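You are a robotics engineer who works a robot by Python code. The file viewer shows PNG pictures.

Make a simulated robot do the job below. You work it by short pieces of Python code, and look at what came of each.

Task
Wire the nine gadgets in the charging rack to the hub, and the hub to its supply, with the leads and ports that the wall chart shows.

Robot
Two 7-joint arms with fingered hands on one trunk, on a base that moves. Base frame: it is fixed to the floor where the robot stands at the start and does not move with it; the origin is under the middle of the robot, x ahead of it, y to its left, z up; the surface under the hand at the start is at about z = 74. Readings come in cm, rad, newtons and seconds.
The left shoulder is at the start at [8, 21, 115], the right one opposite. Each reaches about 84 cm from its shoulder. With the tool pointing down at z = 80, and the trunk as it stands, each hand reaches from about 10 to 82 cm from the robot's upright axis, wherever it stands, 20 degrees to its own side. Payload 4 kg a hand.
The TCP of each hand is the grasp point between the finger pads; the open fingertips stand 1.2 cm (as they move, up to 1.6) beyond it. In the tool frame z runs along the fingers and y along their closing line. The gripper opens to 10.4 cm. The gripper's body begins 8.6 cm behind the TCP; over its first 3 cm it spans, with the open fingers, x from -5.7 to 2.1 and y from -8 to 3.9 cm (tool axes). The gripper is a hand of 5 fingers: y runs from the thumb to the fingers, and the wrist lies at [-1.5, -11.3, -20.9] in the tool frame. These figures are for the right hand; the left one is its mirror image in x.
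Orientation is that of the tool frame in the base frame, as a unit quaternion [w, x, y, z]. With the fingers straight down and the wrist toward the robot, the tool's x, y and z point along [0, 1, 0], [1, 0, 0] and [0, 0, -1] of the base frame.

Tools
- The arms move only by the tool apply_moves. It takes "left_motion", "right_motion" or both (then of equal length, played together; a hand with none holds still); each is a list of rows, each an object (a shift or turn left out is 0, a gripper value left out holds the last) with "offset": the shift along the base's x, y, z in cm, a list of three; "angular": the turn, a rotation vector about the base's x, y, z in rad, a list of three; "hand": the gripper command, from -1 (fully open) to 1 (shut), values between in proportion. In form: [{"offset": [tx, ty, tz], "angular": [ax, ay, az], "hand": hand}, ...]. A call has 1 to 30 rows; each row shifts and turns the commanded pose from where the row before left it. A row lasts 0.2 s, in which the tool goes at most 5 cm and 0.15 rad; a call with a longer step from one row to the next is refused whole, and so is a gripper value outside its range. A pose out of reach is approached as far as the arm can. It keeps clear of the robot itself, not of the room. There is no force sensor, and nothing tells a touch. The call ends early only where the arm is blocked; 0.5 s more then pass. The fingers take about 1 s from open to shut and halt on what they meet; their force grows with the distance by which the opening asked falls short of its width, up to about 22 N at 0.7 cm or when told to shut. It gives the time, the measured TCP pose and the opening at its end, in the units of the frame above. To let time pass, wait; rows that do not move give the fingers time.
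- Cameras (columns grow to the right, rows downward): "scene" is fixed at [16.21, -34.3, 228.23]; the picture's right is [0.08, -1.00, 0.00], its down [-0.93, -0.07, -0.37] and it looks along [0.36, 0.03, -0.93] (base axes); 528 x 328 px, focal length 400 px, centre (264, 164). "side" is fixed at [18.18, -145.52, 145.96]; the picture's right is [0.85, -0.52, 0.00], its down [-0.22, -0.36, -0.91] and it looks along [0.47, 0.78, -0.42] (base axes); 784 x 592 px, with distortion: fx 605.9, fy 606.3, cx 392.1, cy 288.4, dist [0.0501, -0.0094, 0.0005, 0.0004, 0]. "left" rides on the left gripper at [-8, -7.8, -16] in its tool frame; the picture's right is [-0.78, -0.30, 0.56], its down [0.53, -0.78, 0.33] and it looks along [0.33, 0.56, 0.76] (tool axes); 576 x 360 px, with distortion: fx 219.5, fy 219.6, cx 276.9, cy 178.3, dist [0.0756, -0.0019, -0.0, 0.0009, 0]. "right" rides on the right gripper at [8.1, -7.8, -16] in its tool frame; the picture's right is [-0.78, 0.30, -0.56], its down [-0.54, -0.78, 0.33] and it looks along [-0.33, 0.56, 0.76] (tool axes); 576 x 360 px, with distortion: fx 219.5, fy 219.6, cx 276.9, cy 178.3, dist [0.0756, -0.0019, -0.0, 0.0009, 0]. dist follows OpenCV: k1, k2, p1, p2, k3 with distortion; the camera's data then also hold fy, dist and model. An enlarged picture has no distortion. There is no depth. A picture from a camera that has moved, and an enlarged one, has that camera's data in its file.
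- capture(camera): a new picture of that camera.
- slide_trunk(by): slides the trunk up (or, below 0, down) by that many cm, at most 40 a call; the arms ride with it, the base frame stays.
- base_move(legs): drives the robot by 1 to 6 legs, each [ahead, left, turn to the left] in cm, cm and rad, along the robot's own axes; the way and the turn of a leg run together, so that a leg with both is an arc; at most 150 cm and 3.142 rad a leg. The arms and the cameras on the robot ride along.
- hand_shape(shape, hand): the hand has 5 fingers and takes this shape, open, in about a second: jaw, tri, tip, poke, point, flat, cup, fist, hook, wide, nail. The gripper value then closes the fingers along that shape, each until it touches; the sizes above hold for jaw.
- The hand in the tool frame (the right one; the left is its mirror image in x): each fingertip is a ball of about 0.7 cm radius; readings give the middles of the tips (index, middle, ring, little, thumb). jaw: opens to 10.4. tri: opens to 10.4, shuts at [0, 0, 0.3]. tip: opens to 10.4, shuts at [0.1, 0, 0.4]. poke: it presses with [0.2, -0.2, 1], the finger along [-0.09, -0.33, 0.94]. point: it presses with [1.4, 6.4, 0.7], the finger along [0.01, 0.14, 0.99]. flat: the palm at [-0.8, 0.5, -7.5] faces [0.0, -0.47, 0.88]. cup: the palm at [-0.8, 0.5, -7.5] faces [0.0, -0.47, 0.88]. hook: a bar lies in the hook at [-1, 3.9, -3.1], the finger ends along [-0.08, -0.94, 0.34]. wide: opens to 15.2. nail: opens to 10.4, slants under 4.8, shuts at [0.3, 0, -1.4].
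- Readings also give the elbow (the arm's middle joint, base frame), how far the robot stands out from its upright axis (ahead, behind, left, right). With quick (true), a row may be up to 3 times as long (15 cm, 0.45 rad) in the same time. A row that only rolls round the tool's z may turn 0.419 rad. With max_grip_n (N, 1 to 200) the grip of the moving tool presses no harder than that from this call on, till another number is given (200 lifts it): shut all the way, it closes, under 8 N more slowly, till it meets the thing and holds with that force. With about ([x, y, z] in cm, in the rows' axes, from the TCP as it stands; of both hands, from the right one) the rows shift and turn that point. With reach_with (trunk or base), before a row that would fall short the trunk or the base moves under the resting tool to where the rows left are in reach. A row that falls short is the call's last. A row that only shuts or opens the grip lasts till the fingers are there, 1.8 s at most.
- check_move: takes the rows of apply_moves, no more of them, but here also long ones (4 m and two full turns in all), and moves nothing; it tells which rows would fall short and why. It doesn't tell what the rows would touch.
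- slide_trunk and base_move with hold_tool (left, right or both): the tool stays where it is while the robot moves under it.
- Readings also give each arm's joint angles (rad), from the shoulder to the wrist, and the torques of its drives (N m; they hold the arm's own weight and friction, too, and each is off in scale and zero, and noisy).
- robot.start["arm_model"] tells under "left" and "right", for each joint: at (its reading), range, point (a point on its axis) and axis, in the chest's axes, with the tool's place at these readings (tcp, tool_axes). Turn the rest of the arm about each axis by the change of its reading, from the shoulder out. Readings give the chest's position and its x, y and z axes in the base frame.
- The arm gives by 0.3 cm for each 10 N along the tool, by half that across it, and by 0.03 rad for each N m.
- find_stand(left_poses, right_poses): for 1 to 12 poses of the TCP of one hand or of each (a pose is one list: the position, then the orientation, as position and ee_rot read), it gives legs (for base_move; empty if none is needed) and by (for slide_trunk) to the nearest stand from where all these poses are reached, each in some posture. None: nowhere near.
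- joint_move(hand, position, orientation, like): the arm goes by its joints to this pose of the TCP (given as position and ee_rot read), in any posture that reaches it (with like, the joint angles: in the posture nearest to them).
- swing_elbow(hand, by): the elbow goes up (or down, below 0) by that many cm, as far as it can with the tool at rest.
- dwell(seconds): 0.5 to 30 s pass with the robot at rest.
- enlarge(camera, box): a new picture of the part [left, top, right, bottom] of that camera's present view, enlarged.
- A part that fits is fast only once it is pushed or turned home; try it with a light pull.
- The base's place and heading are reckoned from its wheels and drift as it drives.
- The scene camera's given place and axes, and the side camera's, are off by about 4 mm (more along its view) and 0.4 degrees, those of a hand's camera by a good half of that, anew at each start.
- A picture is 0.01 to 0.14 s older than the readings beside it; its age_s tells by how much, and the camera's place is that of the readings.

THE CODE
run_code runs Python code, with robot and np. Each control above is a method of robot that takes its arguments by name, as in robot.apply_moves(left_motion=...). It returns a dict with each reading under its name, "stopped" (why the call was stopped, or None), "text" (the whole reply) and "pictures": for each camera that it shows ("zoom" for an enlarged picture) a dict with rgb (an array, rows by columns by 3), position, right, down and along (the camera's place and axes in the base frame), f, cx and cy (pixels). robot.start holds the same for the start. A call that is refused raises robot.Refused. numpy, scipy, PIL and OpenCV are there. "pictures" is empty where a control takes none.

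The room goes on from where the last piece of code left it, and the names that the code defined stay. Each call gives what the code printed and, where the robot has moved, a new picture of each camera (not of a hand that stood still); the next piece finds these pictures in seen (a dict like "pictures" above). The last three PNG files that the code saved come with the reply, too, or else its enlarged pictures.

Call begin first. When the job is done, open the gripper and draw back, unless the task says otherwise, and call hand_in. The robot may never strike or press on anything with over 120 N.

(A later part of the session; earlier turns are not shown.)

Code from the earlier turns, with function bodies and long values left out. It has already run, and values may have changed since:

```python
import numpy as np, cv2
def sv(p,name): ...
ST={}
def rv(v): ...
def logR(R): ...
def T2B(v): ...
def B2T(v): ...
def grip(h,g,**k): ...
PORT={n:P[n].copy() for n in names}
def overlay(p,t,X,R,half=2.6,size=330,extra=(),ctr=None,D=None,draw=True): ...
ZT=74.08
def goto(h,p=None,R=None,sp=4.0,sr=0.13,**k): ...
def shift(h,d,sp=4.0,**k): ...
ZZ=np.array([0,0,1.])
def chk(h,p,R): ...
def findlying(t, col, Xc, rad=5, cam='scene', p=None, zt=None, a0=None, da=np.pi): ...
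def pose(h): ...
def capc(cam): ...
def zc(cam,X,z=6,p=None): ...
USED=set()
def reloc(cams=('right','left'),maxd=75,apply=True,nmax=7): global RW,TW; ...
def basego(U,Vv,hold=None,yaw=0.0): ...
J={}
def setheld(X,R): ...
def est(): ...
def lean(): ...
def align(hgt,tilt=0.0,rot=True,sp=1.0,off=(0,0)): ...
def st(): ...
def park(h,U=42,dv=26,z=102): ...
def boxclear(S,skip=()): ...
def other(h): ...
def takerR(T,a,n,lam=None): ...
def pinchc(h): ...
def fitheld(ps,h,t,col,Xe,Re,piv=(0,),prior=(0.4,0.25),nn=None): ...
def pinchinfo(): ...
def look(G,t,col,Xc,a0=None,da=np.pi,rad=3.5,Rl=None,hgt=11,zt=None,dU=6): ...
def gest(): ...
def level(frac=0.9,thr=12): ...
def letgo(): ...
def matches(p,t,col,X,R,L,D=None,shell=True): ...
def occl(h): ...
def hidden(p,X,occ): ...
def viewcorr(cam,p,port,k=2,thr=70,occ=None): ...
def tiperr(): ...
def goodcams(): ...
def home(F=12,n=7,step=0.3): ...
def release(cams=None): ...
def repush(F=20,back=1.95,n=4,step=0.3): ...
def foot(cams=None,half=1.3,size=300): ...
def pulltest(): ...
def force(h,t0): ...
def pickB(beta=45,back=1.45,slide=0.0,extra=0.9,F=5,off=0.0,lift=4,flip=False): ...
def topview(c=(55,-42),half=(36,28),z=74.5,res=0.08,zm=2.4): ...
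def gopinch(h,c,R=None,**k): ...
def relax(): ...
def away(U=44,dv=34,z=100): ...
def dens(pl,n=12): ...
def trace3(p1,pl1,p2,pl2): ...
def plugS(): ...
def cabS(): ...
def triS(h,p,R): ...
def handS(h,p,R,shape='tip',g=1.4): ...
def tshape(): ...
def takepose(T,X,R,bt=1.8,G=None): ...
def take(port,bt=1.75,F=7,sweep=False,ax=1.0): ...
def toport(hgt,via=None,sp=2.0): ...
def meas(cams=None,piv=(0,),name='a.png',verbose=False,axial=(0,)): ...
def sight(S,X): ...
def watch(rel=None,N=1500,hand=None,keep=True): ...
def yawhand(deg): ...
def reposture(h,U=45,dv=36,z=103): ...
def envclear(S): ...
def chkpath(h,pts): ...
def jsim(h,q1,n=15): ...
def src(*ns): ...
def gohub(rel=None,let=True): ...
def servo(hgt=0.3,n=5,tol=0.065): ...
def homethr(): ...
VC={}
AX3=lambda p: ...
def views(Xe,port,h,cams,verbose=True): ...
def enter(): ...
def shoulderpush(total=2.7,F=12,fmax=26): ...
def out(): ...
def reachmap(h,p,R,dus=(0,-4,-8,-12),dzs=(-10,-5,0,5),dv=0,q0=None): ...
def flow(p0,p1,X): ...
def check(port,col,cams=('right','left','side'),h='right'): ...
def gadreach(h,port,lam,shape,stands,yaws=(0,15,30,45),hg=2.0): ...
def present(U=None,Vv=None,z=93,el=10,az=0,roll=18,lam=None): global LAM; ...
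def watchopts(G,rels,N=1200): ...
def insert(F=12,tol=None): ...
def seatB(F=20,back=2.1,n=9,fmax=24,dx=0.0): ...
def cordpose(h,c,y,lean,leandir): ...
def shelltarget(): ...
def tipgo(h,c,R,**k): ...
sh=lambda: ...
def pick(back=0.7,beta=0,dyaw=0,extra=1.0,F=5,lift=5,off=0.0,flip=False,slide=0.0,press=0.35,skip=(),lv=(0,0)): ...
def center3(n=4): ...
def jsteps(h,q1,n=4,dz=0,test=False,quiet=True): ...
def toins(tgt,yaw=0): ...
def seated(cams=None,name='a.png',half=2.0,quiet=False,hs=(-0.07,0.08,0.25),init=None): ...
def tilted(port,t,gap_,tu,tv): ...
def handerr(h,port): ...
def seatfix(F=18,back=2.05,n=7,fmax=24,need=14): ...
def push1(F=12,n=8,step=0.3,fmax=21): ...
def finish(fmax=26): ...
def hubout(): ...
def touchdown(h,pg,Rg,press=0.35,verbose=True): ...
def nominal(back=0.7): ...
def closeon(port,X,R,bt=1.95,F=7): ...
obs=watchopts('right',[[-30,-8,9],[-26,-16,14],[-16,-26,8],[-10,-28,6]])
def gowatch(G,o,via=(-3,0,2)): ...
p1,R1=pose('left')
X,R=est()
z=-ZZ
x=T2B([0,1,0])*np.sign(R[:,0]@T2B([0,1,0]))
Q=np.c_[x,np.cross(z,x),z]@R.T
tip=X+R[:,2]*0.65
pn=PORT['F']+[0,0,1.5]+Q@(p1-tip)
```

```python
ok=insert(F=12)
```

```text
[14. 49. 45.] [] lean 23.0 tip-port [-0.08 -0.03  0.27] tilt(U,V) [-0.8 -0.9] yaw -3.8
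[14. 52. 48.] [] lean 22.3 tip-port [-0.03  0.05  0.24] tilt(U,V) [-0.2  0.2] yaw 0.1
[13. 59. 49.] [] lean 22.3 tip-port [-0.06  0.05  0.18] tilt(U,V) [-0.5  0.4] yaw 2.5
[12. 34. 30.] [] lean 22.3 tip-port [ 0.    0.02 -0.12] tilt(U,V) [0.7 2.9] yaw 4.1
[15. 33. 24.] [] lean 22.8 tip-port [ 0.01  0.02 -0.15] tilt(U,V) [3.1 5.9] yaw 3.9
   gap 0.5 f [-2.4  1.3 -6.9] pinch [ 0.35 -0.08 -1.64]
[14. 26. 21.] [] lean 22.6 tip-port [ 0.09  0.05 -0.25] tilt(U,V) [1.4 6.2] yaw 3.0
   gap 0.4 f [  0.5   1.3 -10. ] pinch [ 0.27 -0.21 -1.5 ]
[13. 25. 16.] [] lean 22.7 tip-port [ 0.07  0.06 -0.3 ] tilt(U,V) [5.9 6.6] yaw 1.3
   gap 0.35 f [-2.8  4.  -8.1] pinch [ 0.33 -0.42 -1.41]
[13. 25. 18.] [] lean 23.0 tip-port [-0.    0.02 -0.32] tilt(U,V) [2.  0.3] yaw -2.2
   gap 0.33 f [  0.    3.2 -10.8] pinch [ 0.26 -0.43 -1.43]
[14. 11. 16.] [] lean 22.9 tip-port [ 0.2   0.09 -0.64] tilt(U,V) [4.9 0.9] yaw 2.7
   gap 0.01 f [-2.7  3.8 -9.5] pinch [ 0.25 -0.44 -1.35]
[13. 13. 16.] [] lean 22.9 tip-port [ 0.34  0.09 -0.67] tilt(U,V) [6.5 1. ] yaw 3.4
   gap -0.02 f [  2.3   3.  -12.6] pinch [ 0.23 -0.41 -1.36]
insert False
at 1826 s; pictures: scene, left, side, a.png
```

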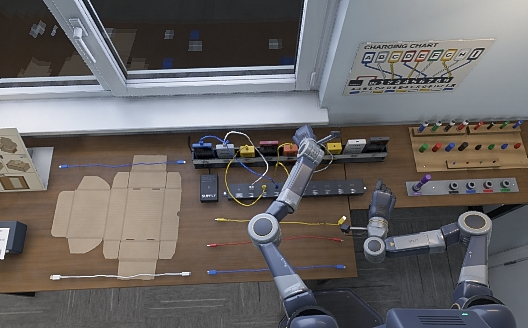

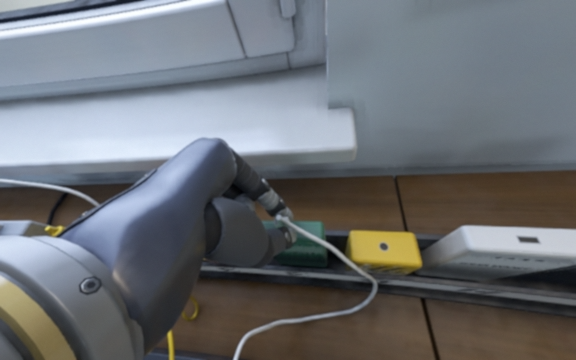

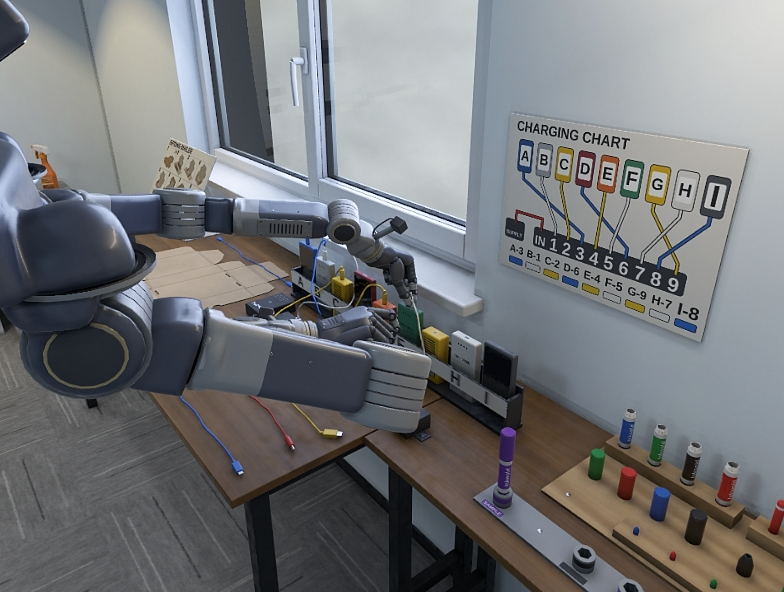

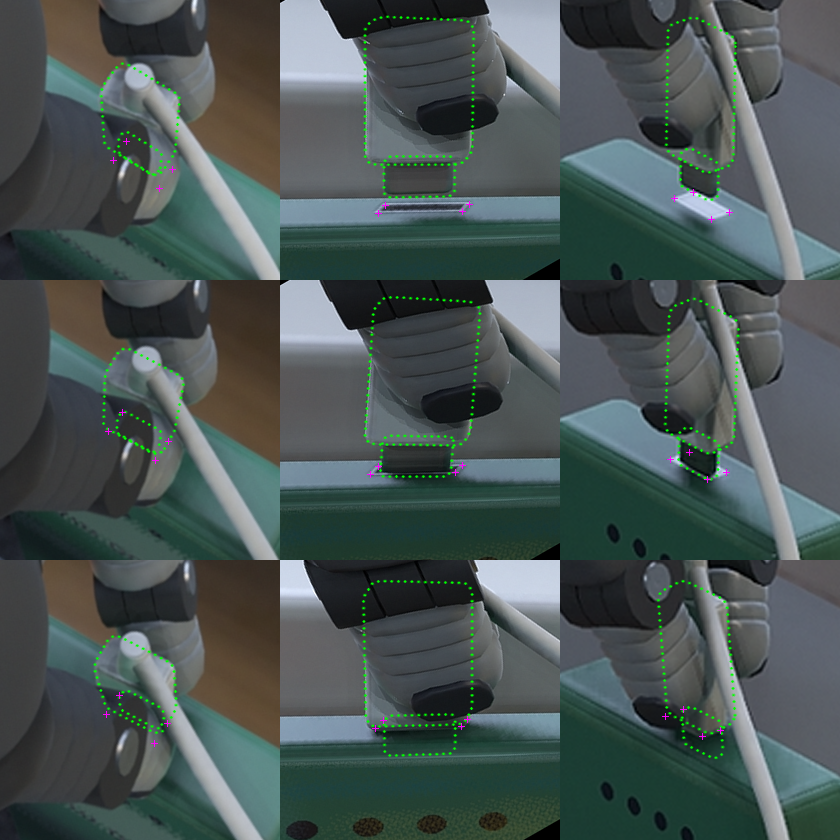

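```python
h='left'; f=force(h,J['t0']); shift(h,[0,0,float(np.clip(-f[2]*0.02,0.03,0.4))]); grip(h,0.58); shift(h,[0,0,0.6]); shift(h,T2B([0,0.8,1.5]),sp=0.8); im=seated(name='a.png',half=2.2)
```

```text
seated: gap 0.06 [28. 44. 26.] tip-port [-0.    0.02 -0.59] tilt(U,V) [ 0.3 -0.2] yaw 2.1
at 1829 s; pictures: scene, left, side, a.png
```

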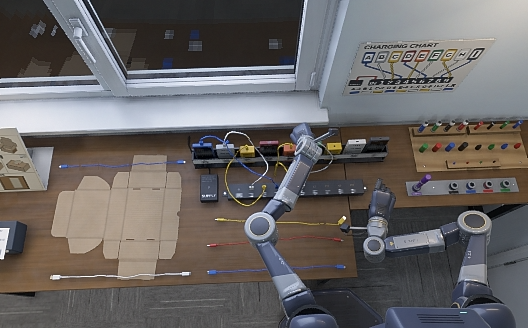

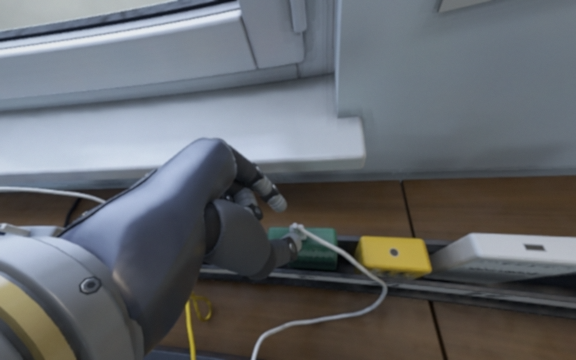

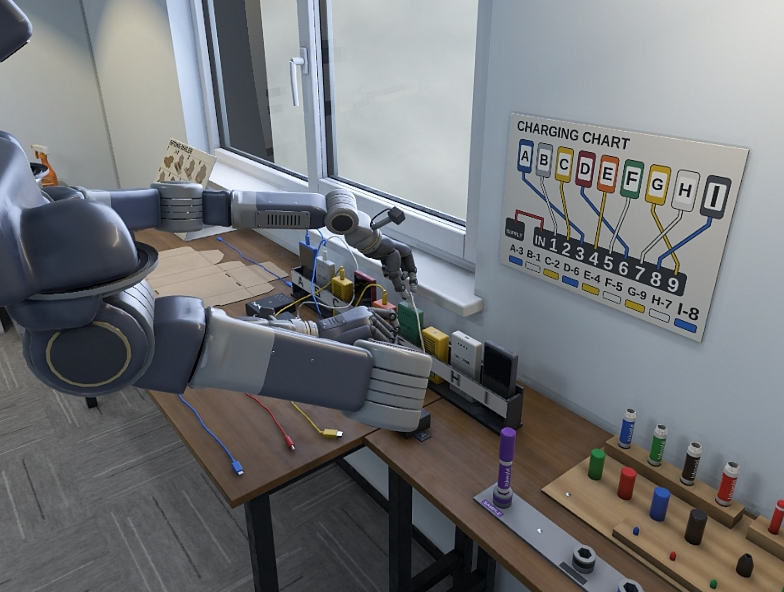

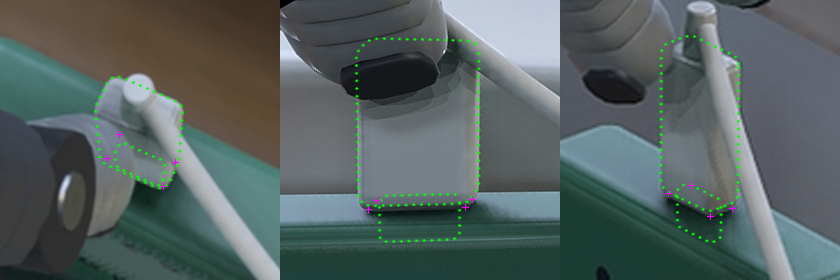

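```python
shift('left',T2B([0,1.0,2.5]),sp=1); shift('left',T2B([-1,2,3]),sp=2)
im=seated(('right','side','left'),name=None,half=2.2); USED.add('F')
ps=[zc(c,PORT['F']+[0,0,0.5],6) for c in('right','side')]
sv(np.vstack([im,np.hstack([overlay(p,'C',J['X'],J['R'],half=1.2,size=420,draw=False,ctr=PORT['F']+[0,0,0.4]) for p in ps])]),'a.png')
```

```text
seated: gap 0.05 [48. 39. 39.] tip-port [ 0.02  0.03 -0.6 ] tilt(U,V) [0.4 0.4] yaw 3.6
at 1831 s; pictures: scene, left, side, a.png
```

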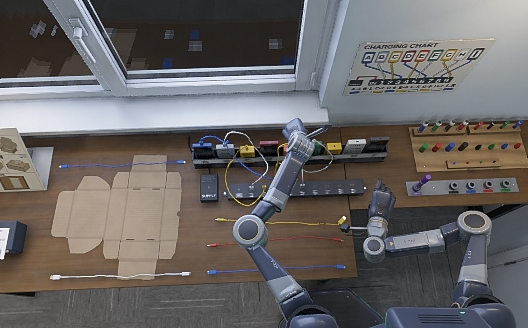

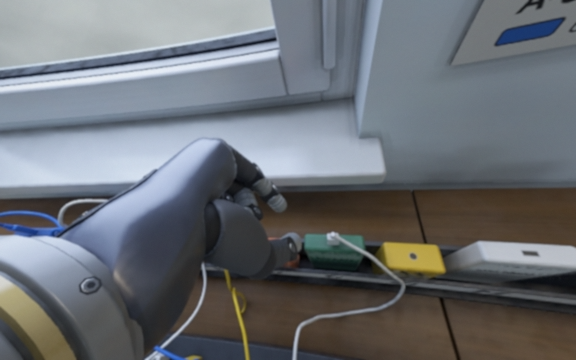

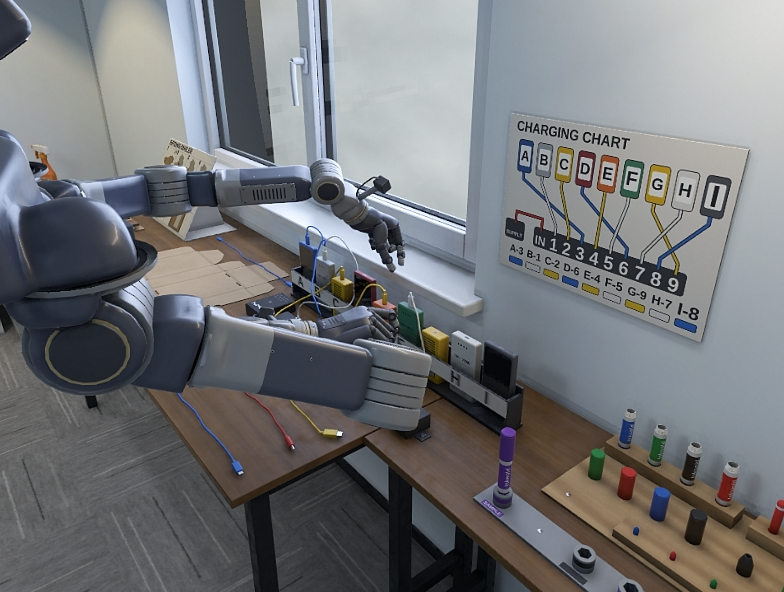

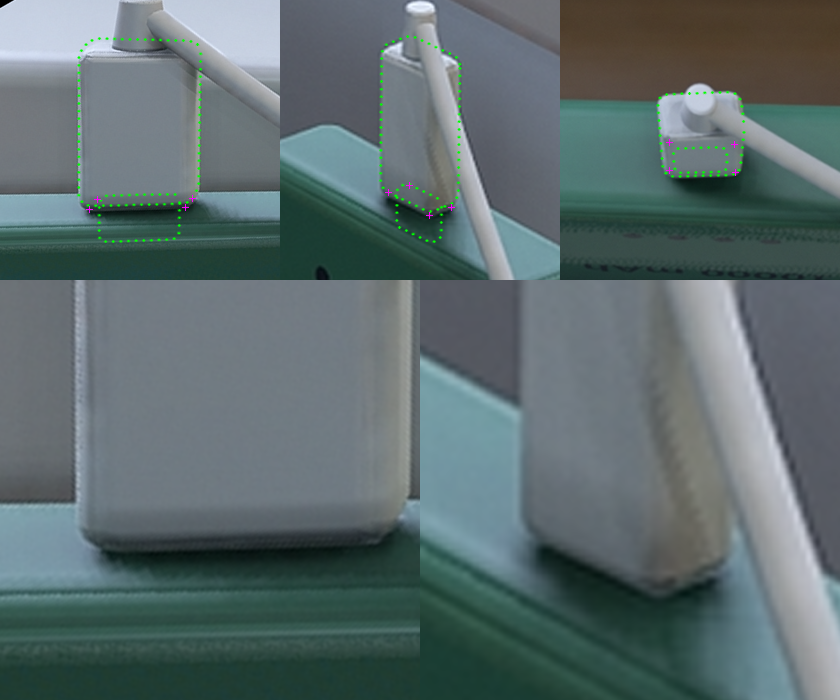

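```python
shift('left',T2B([-8,5,4]),sp=3); park('left',U=46); print(ST['left_joint angles'])
reposture('right',U=44,dv=32)
gadreach('right','G',8,'tri',[(1,-45),(1,-50),(1,-55),(1,-60)])
gadreach('left','9',25,'tip',[(1,-65),(1,-75),(1,-85),(-6,-75),(-6,-85)],yaws=(0,15))
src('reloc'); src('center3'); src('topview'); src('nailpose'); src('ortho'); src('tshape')
```

```text
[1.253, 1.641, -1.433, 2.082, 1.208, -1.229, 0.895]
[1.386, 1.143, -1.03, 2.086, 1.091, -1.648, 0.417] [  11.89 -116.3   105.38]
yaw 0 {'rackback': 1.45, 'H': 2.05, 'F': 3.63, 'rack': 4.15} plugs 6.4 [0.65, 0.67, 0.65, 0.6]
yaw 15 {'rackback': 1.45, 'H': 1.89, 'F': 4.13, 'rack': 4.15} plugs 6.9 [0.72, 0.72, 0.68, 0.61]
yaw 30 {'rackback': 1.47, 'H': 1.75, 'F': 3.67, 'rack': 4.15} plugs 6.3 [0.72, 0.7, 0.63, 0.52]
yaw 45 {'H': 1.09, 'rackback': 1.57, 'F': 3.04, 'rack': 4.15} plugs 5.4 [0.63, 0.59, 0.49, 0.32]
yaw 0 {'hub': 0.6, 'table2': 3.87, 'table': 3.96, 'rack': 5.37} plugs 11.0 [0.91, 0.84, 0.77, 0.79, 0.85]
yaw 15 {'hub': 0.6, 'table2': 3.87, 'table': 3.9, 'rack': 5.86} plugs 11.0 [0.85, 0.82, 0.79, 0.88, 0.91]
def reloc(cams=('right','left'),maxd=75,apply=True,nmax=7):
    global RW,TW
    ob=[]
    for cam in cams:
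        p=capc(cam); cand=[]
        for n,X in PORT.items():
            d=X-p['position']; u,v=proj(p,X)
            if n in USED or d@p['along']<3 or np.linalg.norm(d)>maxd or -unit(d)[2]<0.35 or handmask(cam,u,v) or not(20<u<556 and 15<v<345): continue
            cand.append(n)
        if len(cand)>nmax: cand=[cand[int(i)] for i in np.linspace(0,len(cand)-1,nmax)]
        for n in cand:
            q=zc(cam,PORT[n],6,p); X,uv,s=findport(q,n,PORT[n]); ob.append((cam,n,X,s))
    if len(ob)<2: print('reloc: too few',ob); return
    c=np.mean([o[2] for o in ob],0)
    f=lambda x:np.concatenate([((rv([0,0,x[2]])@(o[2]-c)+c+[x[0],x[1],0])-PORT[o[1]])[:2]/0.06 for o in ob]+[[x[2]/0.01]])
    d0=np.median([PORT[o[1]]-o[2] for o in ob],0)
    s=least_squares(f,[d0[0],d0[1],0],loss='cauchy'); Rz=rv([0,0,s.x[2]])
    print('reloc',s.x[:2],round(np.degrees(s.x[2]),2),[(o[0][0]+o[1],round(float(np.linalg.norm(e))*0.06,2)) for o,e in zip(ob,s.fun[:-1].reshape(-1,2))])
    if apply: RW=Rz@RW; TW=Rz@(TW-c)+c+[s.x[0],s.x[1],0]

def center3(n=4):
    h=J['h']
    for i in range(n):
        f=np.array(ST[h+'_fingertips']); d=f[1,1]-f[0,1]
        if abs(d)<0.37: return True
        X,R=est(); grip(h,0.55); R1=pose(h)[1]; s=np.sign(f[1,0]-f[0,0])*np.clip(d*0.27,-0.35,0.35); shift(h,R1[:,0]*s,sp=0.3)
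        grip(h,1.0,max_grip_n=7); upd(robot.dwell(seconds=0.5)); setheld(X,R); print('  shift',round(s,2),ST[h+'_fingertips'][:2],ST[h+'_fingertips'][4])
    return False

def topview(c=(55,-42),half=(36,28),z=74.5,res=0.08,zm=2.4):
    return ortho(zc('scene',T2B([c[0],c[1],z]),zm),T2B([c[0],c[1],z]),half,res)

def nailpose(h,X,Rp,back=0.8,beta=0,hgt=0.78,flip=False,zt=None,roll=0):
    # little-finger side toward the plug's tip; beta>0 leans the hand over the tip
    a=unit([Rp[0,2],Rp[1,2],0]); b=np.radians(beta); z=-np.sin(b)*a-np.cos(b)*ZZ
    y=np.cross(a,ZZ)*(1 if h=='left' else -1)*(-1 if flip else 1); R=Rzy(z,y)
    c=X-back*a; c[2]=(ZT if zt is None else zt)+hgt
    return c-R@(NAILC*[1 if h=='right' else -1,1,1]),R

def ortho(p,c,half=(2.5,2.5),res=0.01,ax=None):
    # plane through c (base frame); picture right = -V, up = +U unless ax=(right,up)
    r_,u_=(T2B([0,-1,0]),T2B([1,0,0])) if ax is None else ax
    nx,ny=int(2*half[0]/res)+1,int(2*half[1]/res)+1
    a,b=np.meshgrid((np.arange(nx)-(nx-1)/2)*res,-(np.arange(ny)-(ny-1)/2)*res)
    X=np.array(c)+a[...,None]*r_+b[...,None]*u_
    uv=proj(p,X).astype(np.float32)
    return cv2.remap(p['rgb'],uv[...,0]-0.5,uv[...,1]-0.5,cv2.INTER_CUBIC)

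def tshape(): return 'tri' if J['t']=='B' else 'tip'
at 1838 s; pictures: scene, right, left, side
```

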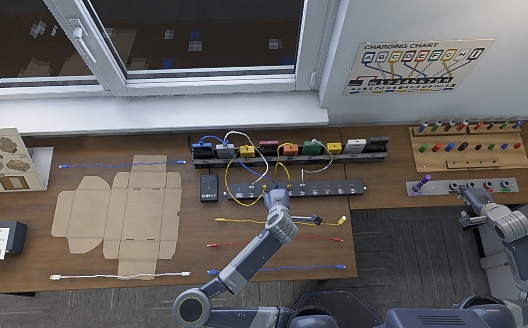

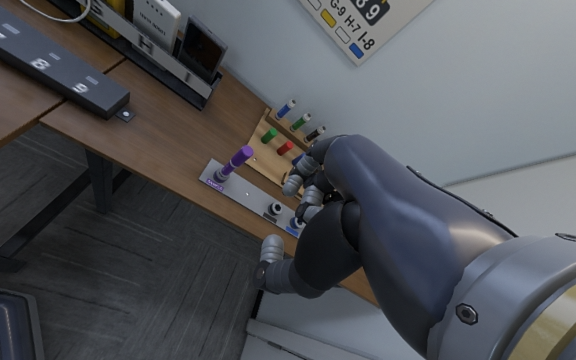

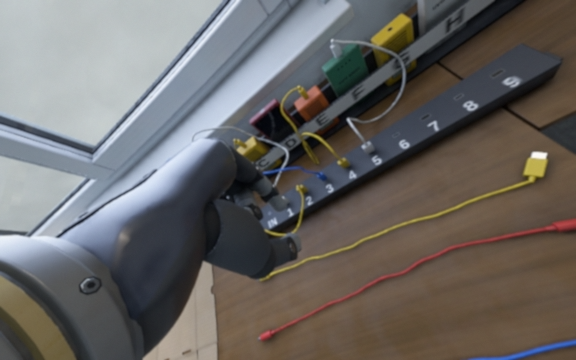

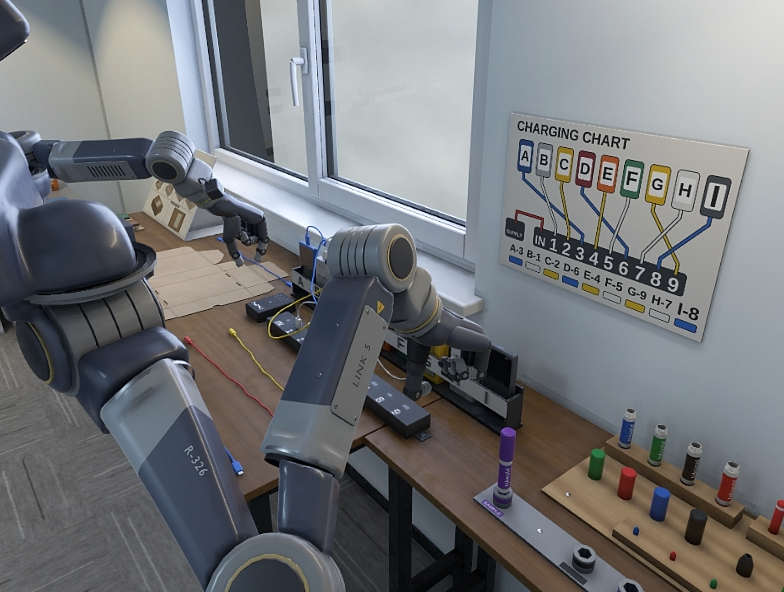

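```python
basego(1,-52); reloc()
print(J['col']); 
im=look('left','B','yellow',T2B([50,-19.5,ZT+.55]),a0=None,da=np.pi,rad=3.0); print(B2T(J['X']),B2T(J['R'][:,2])); sv(im,'a.png'); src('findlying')
```

```text
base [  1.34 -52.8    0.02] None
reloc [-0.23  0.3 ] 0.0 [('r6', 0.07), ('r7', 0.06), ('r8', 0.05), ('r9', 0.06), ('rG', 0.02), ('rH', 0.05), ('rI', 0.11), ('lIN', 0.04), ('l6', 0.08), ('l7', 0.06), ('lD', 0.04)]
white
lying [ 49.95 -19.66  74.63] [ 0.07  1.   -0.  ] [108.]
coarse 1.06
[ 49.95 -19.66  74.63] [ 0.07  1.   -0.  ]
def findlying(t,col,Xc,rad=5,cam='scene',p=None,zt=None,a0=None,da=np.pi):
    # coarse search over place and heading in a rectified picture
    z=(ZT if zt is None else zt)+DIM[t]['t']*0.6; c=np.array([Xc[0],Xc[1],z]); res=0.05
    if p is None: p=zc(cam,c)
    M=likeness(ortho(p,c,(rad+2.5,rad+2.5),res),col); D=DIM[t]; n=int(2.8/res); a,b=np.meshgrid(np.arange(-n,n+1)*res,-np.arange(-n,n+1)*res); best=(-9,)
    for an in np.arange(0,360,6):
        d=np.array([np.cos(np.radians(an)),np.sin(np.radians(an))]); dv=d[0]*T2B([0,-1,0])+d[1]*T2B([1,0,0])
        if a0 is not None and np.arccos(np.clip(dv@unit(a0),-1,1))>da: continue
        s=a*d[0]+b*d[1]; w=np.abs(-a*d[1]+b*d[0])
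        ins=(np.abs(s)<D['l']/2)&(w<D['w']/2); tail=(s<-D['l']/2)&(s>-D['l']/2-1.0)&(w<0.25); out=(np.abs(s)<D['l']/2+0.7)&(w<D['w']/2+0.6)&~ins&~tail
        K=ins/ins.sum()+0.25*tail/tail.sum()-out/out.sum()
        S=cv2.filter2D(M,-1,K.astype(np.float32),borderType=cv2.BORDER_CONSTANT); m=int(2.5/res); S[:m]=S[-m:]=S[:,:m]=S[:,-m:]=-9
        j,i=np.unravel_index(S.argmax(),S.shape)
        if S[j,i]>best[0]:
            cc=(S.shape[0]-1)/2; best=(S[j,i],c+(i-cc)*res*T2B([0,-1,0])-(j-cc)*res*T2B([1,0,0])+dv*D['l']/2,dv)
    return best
at 1843 s; pictures: scene, right, left, side, a.png
```

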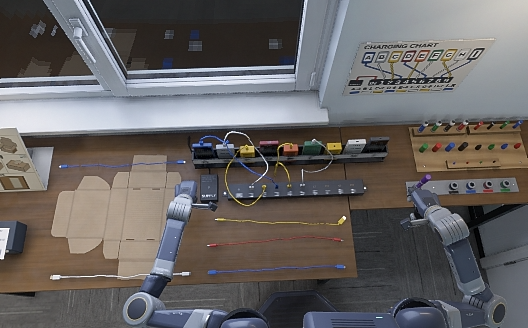

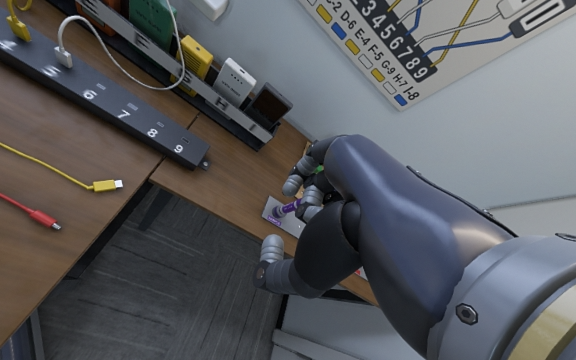

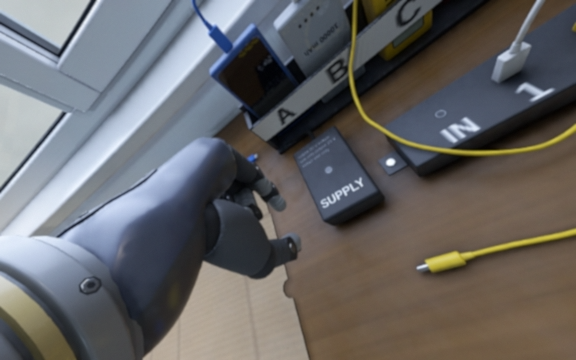

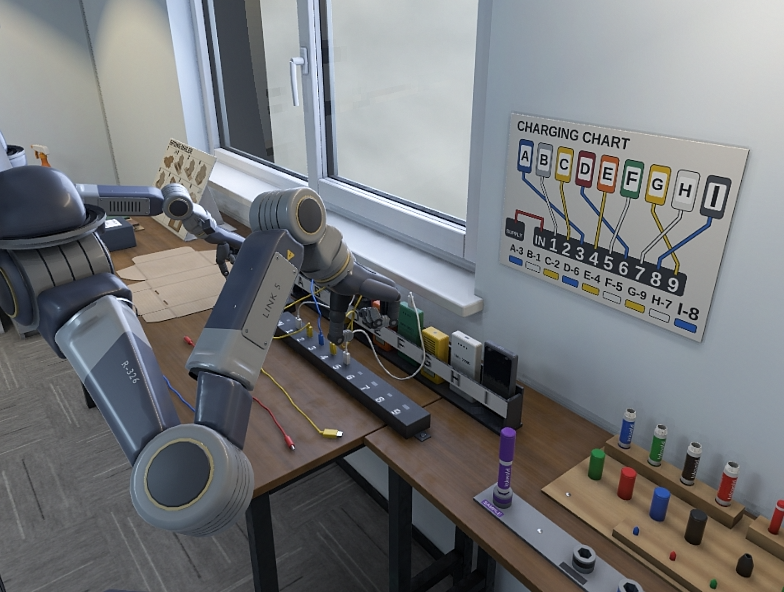

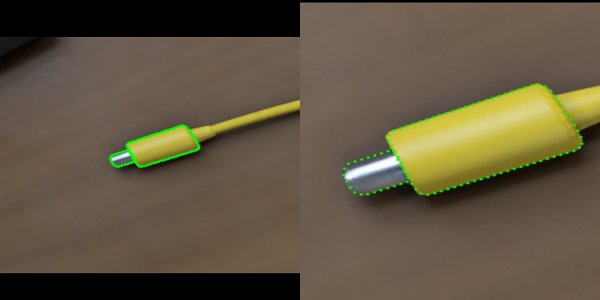

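```python
im=pick(back=0.7,extra=0.8); ims=[im]
if im is not None and ST['left_opening']>0.5:
    im2=present(lam=8); ims.append(im2)
sv(np.vstack([cv2.resize(i,(720,int(i.shape[0]*720/i.shape[1]))) for i in ims if i is not None]),'a.png')
```

```text
clear {'sup': 1.8, 'hub': 3.83, 'rack': 16.51, 'B': 18.83}
corr [-0.11  0.01  0.  ] [64.]
down [ 0.29 -0.06 -0.26] [0.51, 0.59]
opening 0.59 [-0.4, 0.87, -1.34] [-0.29, -1.27, -1.49]
open 0.61 T [1.199, 0.731, -0.981, 1.759, 1.429, -1.625, 1.799]
gfit [65. 32.] [ 49.62 -52.27  93.33] axis [ 0.    1.   -0.04] pinch at [-0.09 -0.02 -0.52] off [-0.13 -0.04]
at 1866 s; pictures: scene, right, left, side, a.png
```

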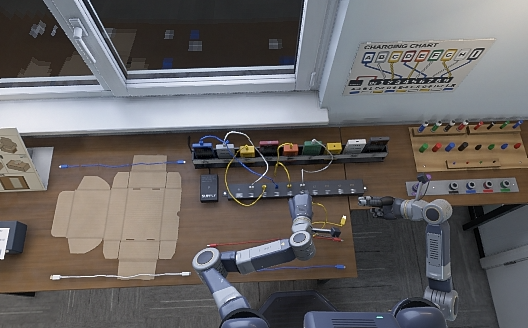

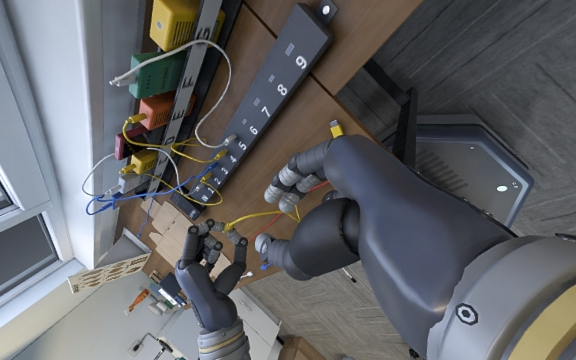

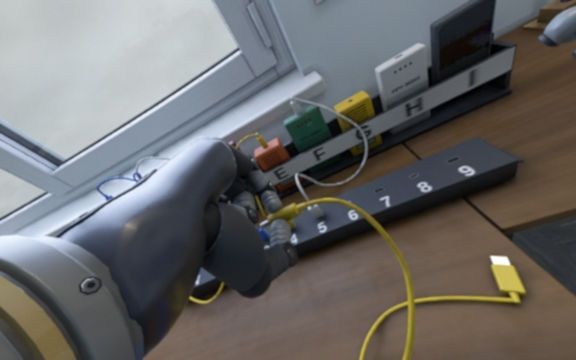

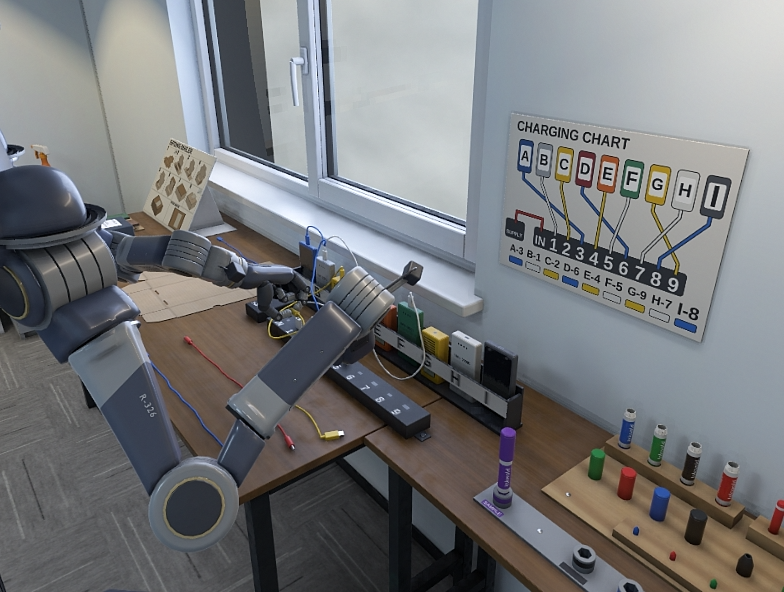

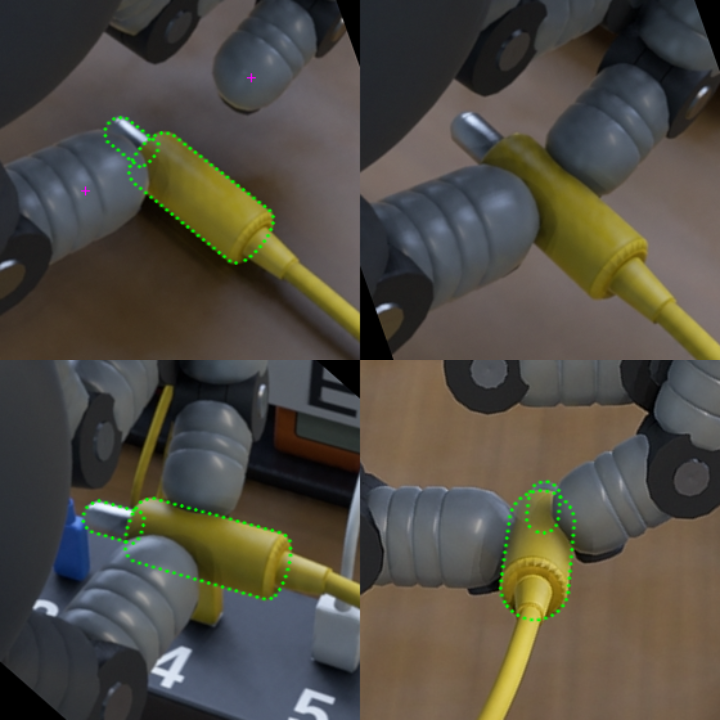

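```python
im=take('G',bt=2.1,sweep=True,ax=1.0)
if im is not None:
    sv(im,'a.png')
    if 'h' in J: print(center3(), ST['right_fingertips'][:2], ST['right_fingertips'][4])
```

```text
gap 0.33 0.84 every row is in reach
gfit [52. 21.] [ 49.61 -52.51  92.92] axis [-0.    0.99 -0.17] pinch at [-0.19  0.3  -0.34] off [0.13 0.05]
T 0.12 [[0.97, 0.56, 0.36], [-0.95, 0.91, 0.37]] [0.01, -0.88, 0.27]
True [[0.97, 0.56, 0.36], [-0.95, 0.91, 0.37]] [0.01, -0.88, 0.27]
at 1877 s; pictures: scene, right, side, a.png
```

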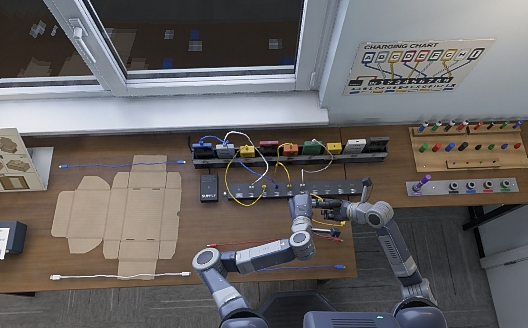

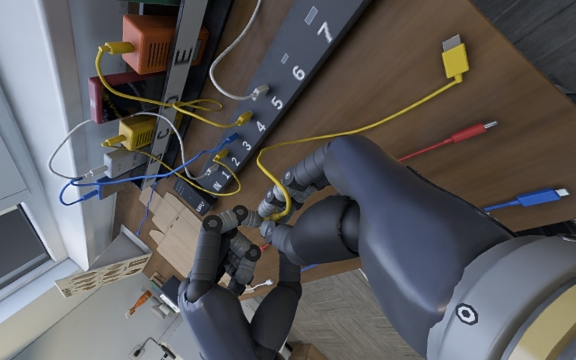

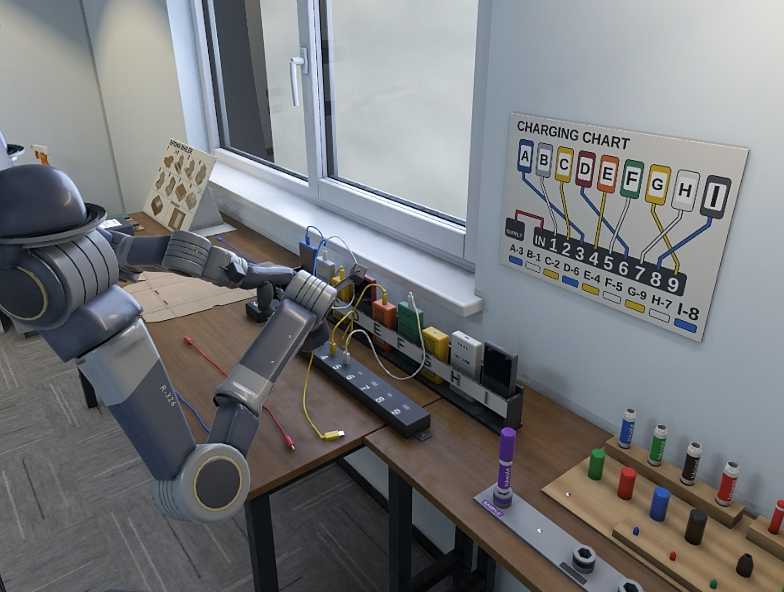

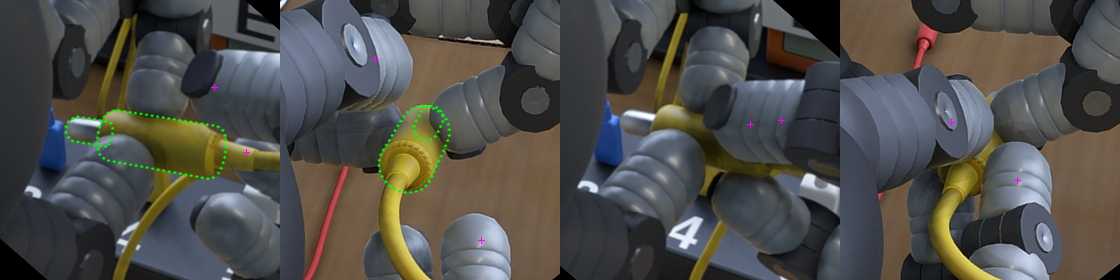

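```python
letgo(); VC.clear()
def refit(cams=None,piv=(-8,0,8),name='a.png'):
    h=J['h']; Xe,Re=est(); ps=[zc(c,Xe,4 if c in('left','right') and np.linalg.norm(capc(c)['position']-Xe)<24 else 6) for c in(cams or (h,other(h),'scene'))]
    X,R,s=fitheld(ps,h,J['t'],J['col'],Xe,Re,piv=piv); print('refit',s,((pinchc(h)-X)@R).round(2),round(np.linalg.norm(X-Xe),2),ST[h+'_fingertips'][:2],ST[h+'_fingertips'][4])
    if s.sum()>50: setheld(X,R)
    im=np.hstack([overlay(p,J['t'],X,R,half=3,size=280) for p in ps]); 
    if name: sv(im,name)
    return im
refit(); print(lean(), ST['right_joint angles'])
J['yaw']=0
Ri=takerR('right',-ZZ,T2B([-1,0,0])); p0,R0=pose('right'); tg=T2B([55,-63,98]); mid=(p0+tg)/2+[0,0,1]; Rm=rv(logR(Ri@R0.T)/2)@R0
print(chkpath('right',[(mid,Rm),(tg,Ri)]))
```

```text
T open 0.1
refit [25. 70. 46.] [-0.01 -0.07 -2.31] 0.28 [[0.97, 0.56, 0.36], [-0.95, 0.91, 0.37]] [0.03, -0.84, 0.28]
83.1 [0.899, 0.56, -1.161, 1.787, 1.093, -1.295, 2.005]
every row is in reach
at 1881 s; pictures: scene, left, side, a.png
```

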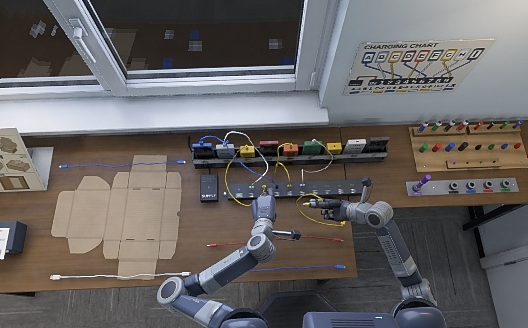

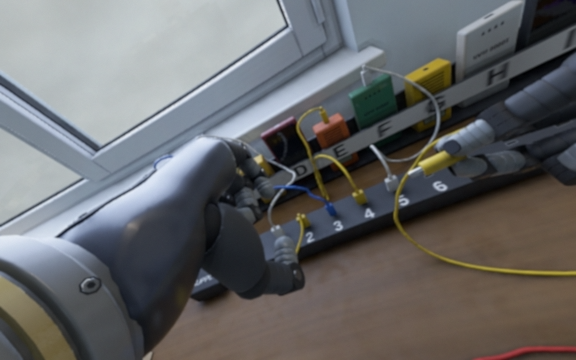

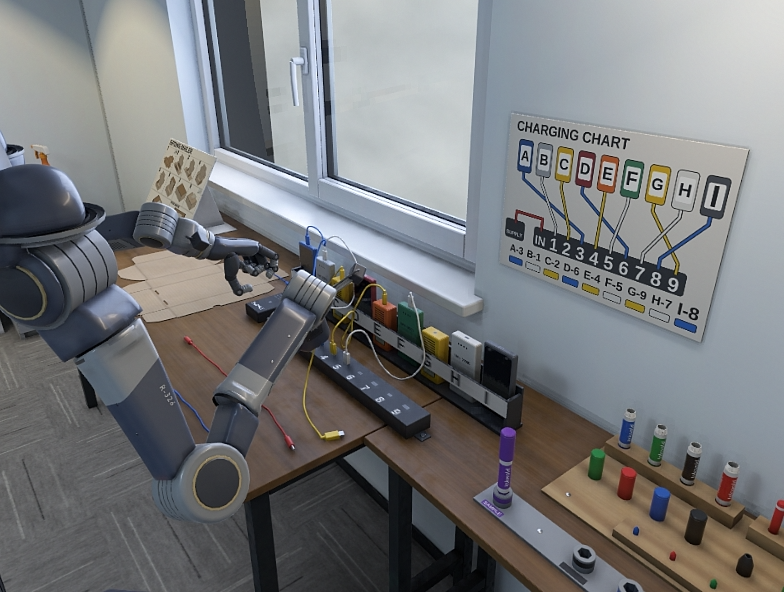

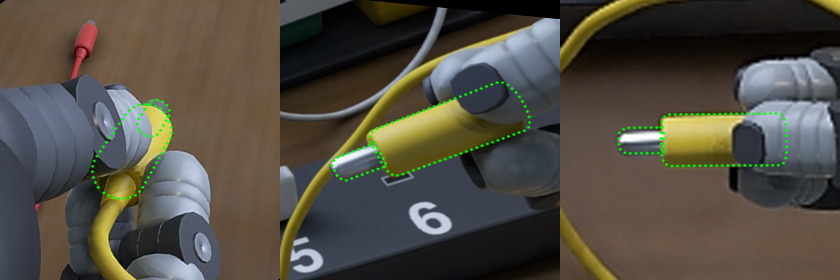

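```python
goto('right',mid,Rm,sp=2,sr=0.1); goto('right',tg,Ri,sp=2,sr=0.1); print(ST['right_joint angles'],B2T(ST['right_elbow']))
print(toport(8,via=[-7,0,0]),toport(8),toport(3)); print(ST['right_joint angles'],B2T(ST['right_elbow']),lean(), boxclear(handS('right',*pose('right'),'tri',1.0),skip=('G',)))
watch(rel=[-27,14,12]); J['cams']=('right','left','side','scene'); toport(2.0,sp=1); meas(piv=(-8,0,8),verbose=True); pinchinfo()
```

```text
[0.71, 1.312, -1.356, 1.785, 0.867, -1.388, 1.07] [ 29.69 -93.75 110.79]
True True True
[0.284, 1.358, -1.258, 0.71, 0.99, -1.023, 0.483] [ 36.62 -83.67 112.03] 4.6 {'H': 4.9, 'F': 5.14, 'rackback': 6.41, 'sill': 7.71}
watch cam at [-27.1   12.94  12.01] [ 26.6  -19.64  96.81]
  right [('G', [0.11, 0.03, 0.03], 171), ('6', [0.13, 0.02, -0.03], 207)]
  left [('G', [0.1, -0.05, 0.27], 112)]
[18. 82. 49.  6.] [] lean 4.9 tip-port [-0.03 -0.15  1.77] tilt(U,V) [-5.6 -0.5] yaw 
tips tool [0.97, 0.56, 0.36] [0.03, -0.84, 0.28] in plug [-0.97 -0.28 -2.33] [ 0.    1.09 -2.27]
at 1895 s; pictures: scene, right, left, side, a.png
```

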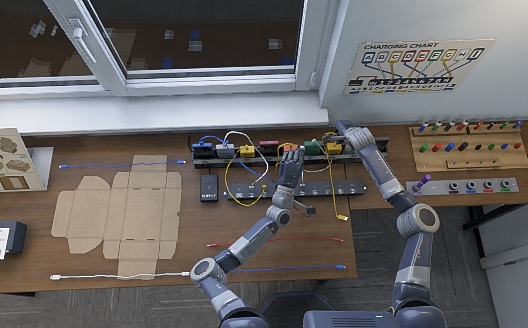

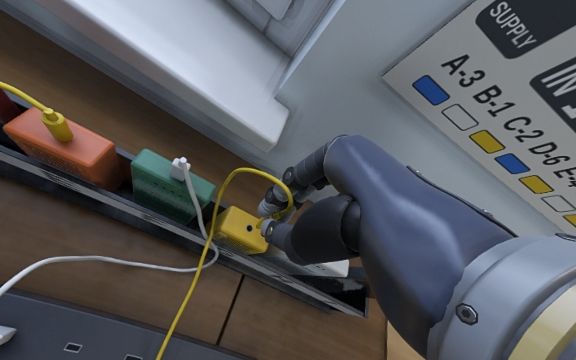

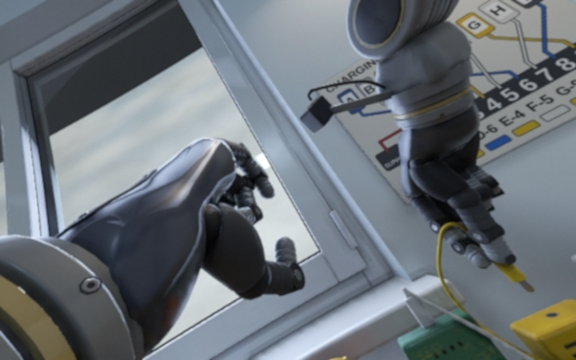

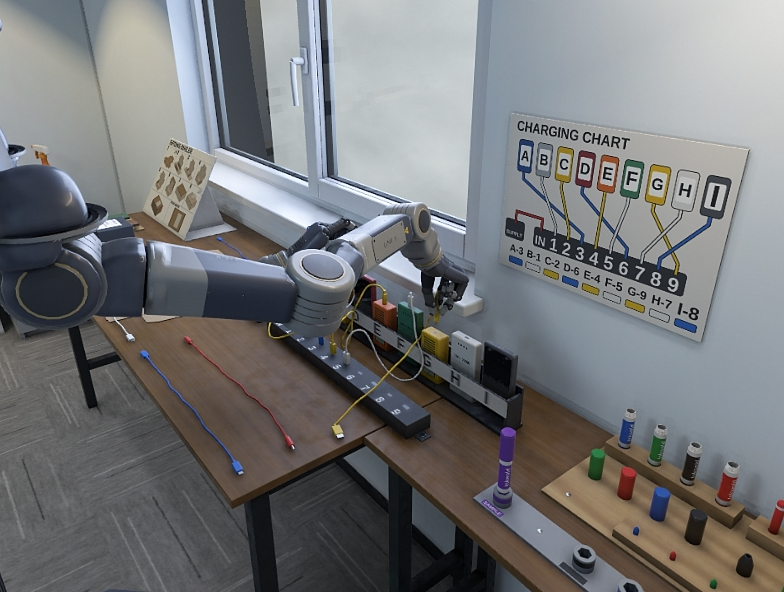

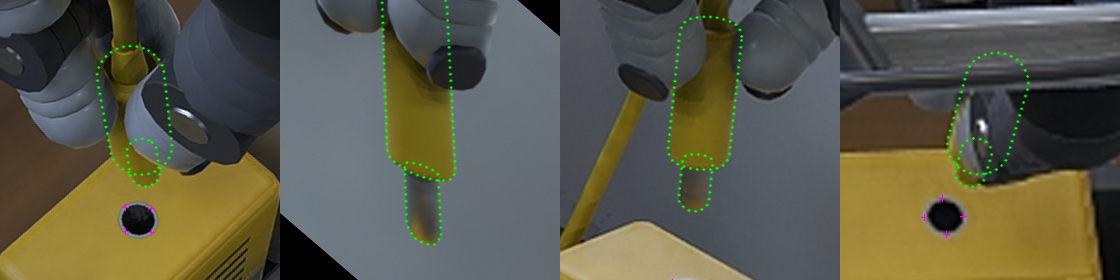

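```python
ok=insert(F=10)
```

```text
[15. 71. 56.] ['nocorr'] lean 5.5 tip-port [-0.05 -0.    0.3 ] tilt(U,V) [-0.1  0.1] yaw 
[13. 77. 55.] ['nocorr'] lean 5.4 tip-port [ 0.02 -0.04  0.18] tilt(U,V) [-0.8  0.5] yaw 
[ 7. 51. 37.] ['nocorr'] lean 5.5 tip-port [ 0.01 -0.   -0.29] tilt(U,V) [-0.6 -0.6] yaw 
[ 7. 45. 34.] ['nocorr'] lean 5.5 tip-port [ 0.02  0.01 -0.38] tilt(U,V) [-2.4 -0.1] yaw 
   gap 0.54 f [-1.6 -0.3 -5.3] pinch [-0.2   0.26 -2.33]
[ 7. 35. 31.] ['nocorr'] lean 5.4 tip-port [-0.01  0.03 -0.46] tilt(U,V) [-2.4  0.3] yaw 
   gap 0.46 f [ 0.5  0.7 -8.6] pinch [-0.11  0.26 -2.3 ]
[ 8. 27. 19.] ['nocorr'] lean 5.5 tip-port [-0.01  0.02 -0.86] tilt(U,V) [-1.2 -0.5] yaw 
   gap 0.06 f [-3.9  0.2 -9.4] pinch [-0.01  0.28 -2.47]
[ 1. 16. 23.] ['nocorr'] lean 5.6 tip-port [ 0.03  0.   -0.91] tilt(U,V) [-0.  -0.1] yaw 
   gap 0.01 f [-1.3  0.5 -7.3] pinch [-0.    0.32 -2.19]
seated: gap 0.01 [15. 38. 45.] tip-port [-0.02  0.01 -0.9 ] tilt(U,V) [-1.6  0.1] yaw 
insert True
at 1903 s; pictures: scene, right, side, a.png
```

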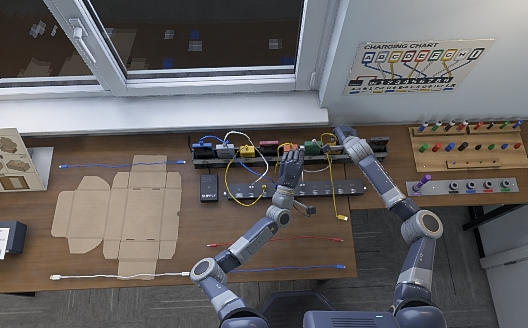

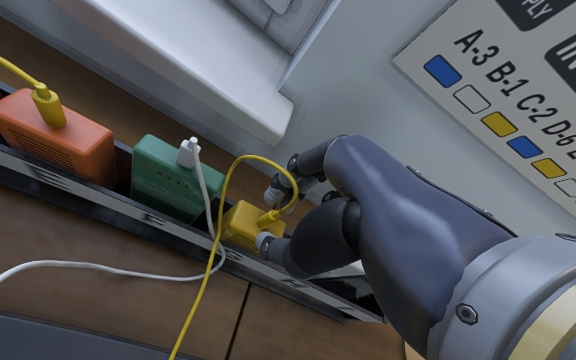

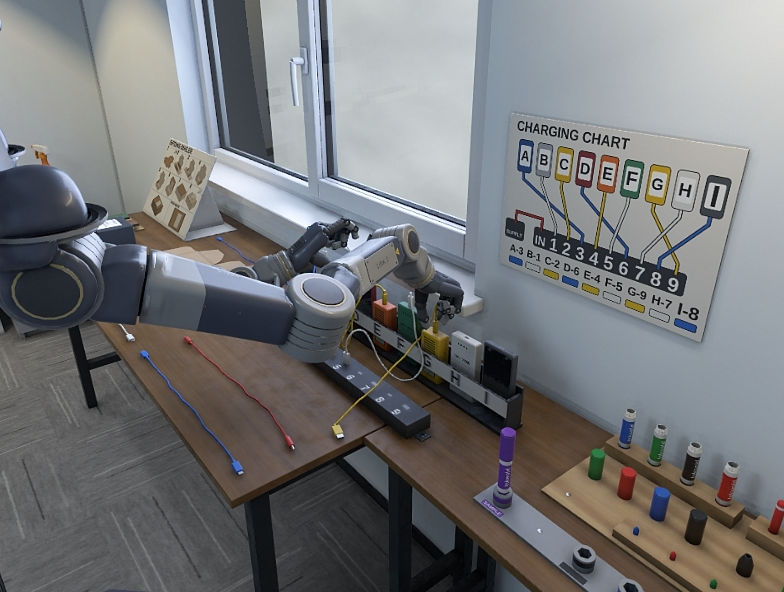

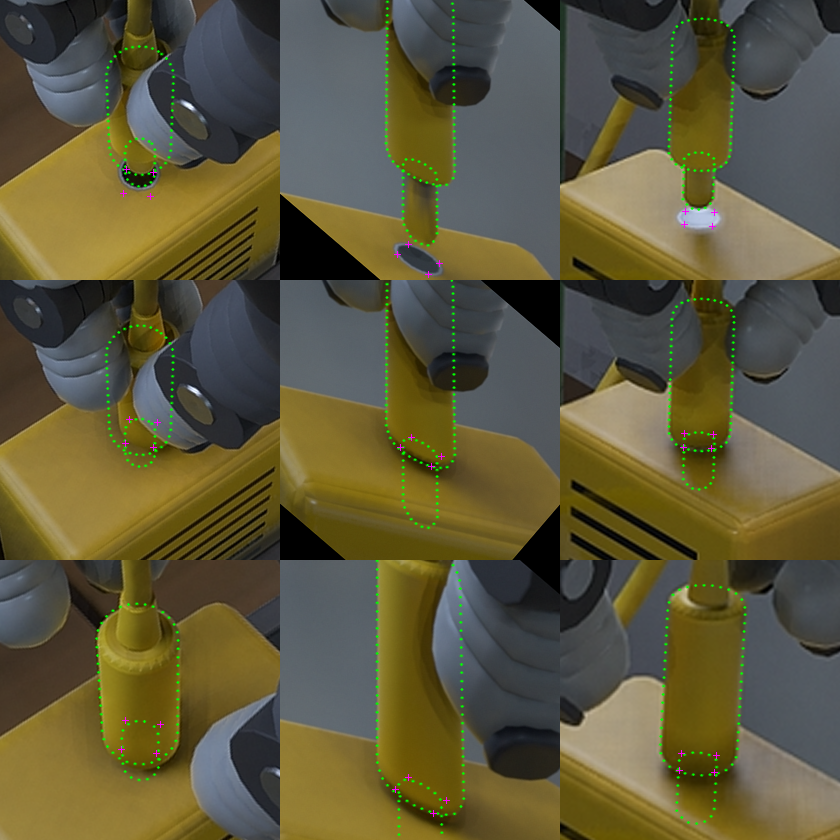

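```python
shift('right',T2B([0,-0.8,2.5]),sp=1); shift('right',T2B([0,-1.5,3]),sp=1.5); shift('right',T2B([-1,-3,4]),sp=2); a=seated(name=None); USED.add('G')
shift('right',T2B([-12,-4,3]),sp=3); shift('left',T2B([-8,6,3]),sp=3); park('left',U=44,dv=24); park('right',U=48,dv=32)
print(ST['left_joint angles'],ST['right_joint angles'])
b=topview(c=(55,-66),half=(16,14),res=0.05,zm=5); sv(a,'a.png'); sv(b,'b.png')
s,X,a_=findlying('A','yellow',T2B([49,-69,ZT]),4); print(s,B2T(X),B2T(a_))
```

```text
seated: gap 0.02 [ 9. 57. 47.] tip-port [-0.02  0.02 -0.9 ] tilt(U,V) [-2.   0.4] yaw 
[1.26, 1.667, -1.422, 2.166, 1.216, -1.244, 0.974] [1.368, 1.344, -1.237, 1.962, 1.15, -1.4, 0.504]
0.9761366 [ 48.55 -69.49  74.56] [-0.31 -0.95  0.  ]
at 1914 s; pictures: scene, right, left, side, a.png, b.png
```

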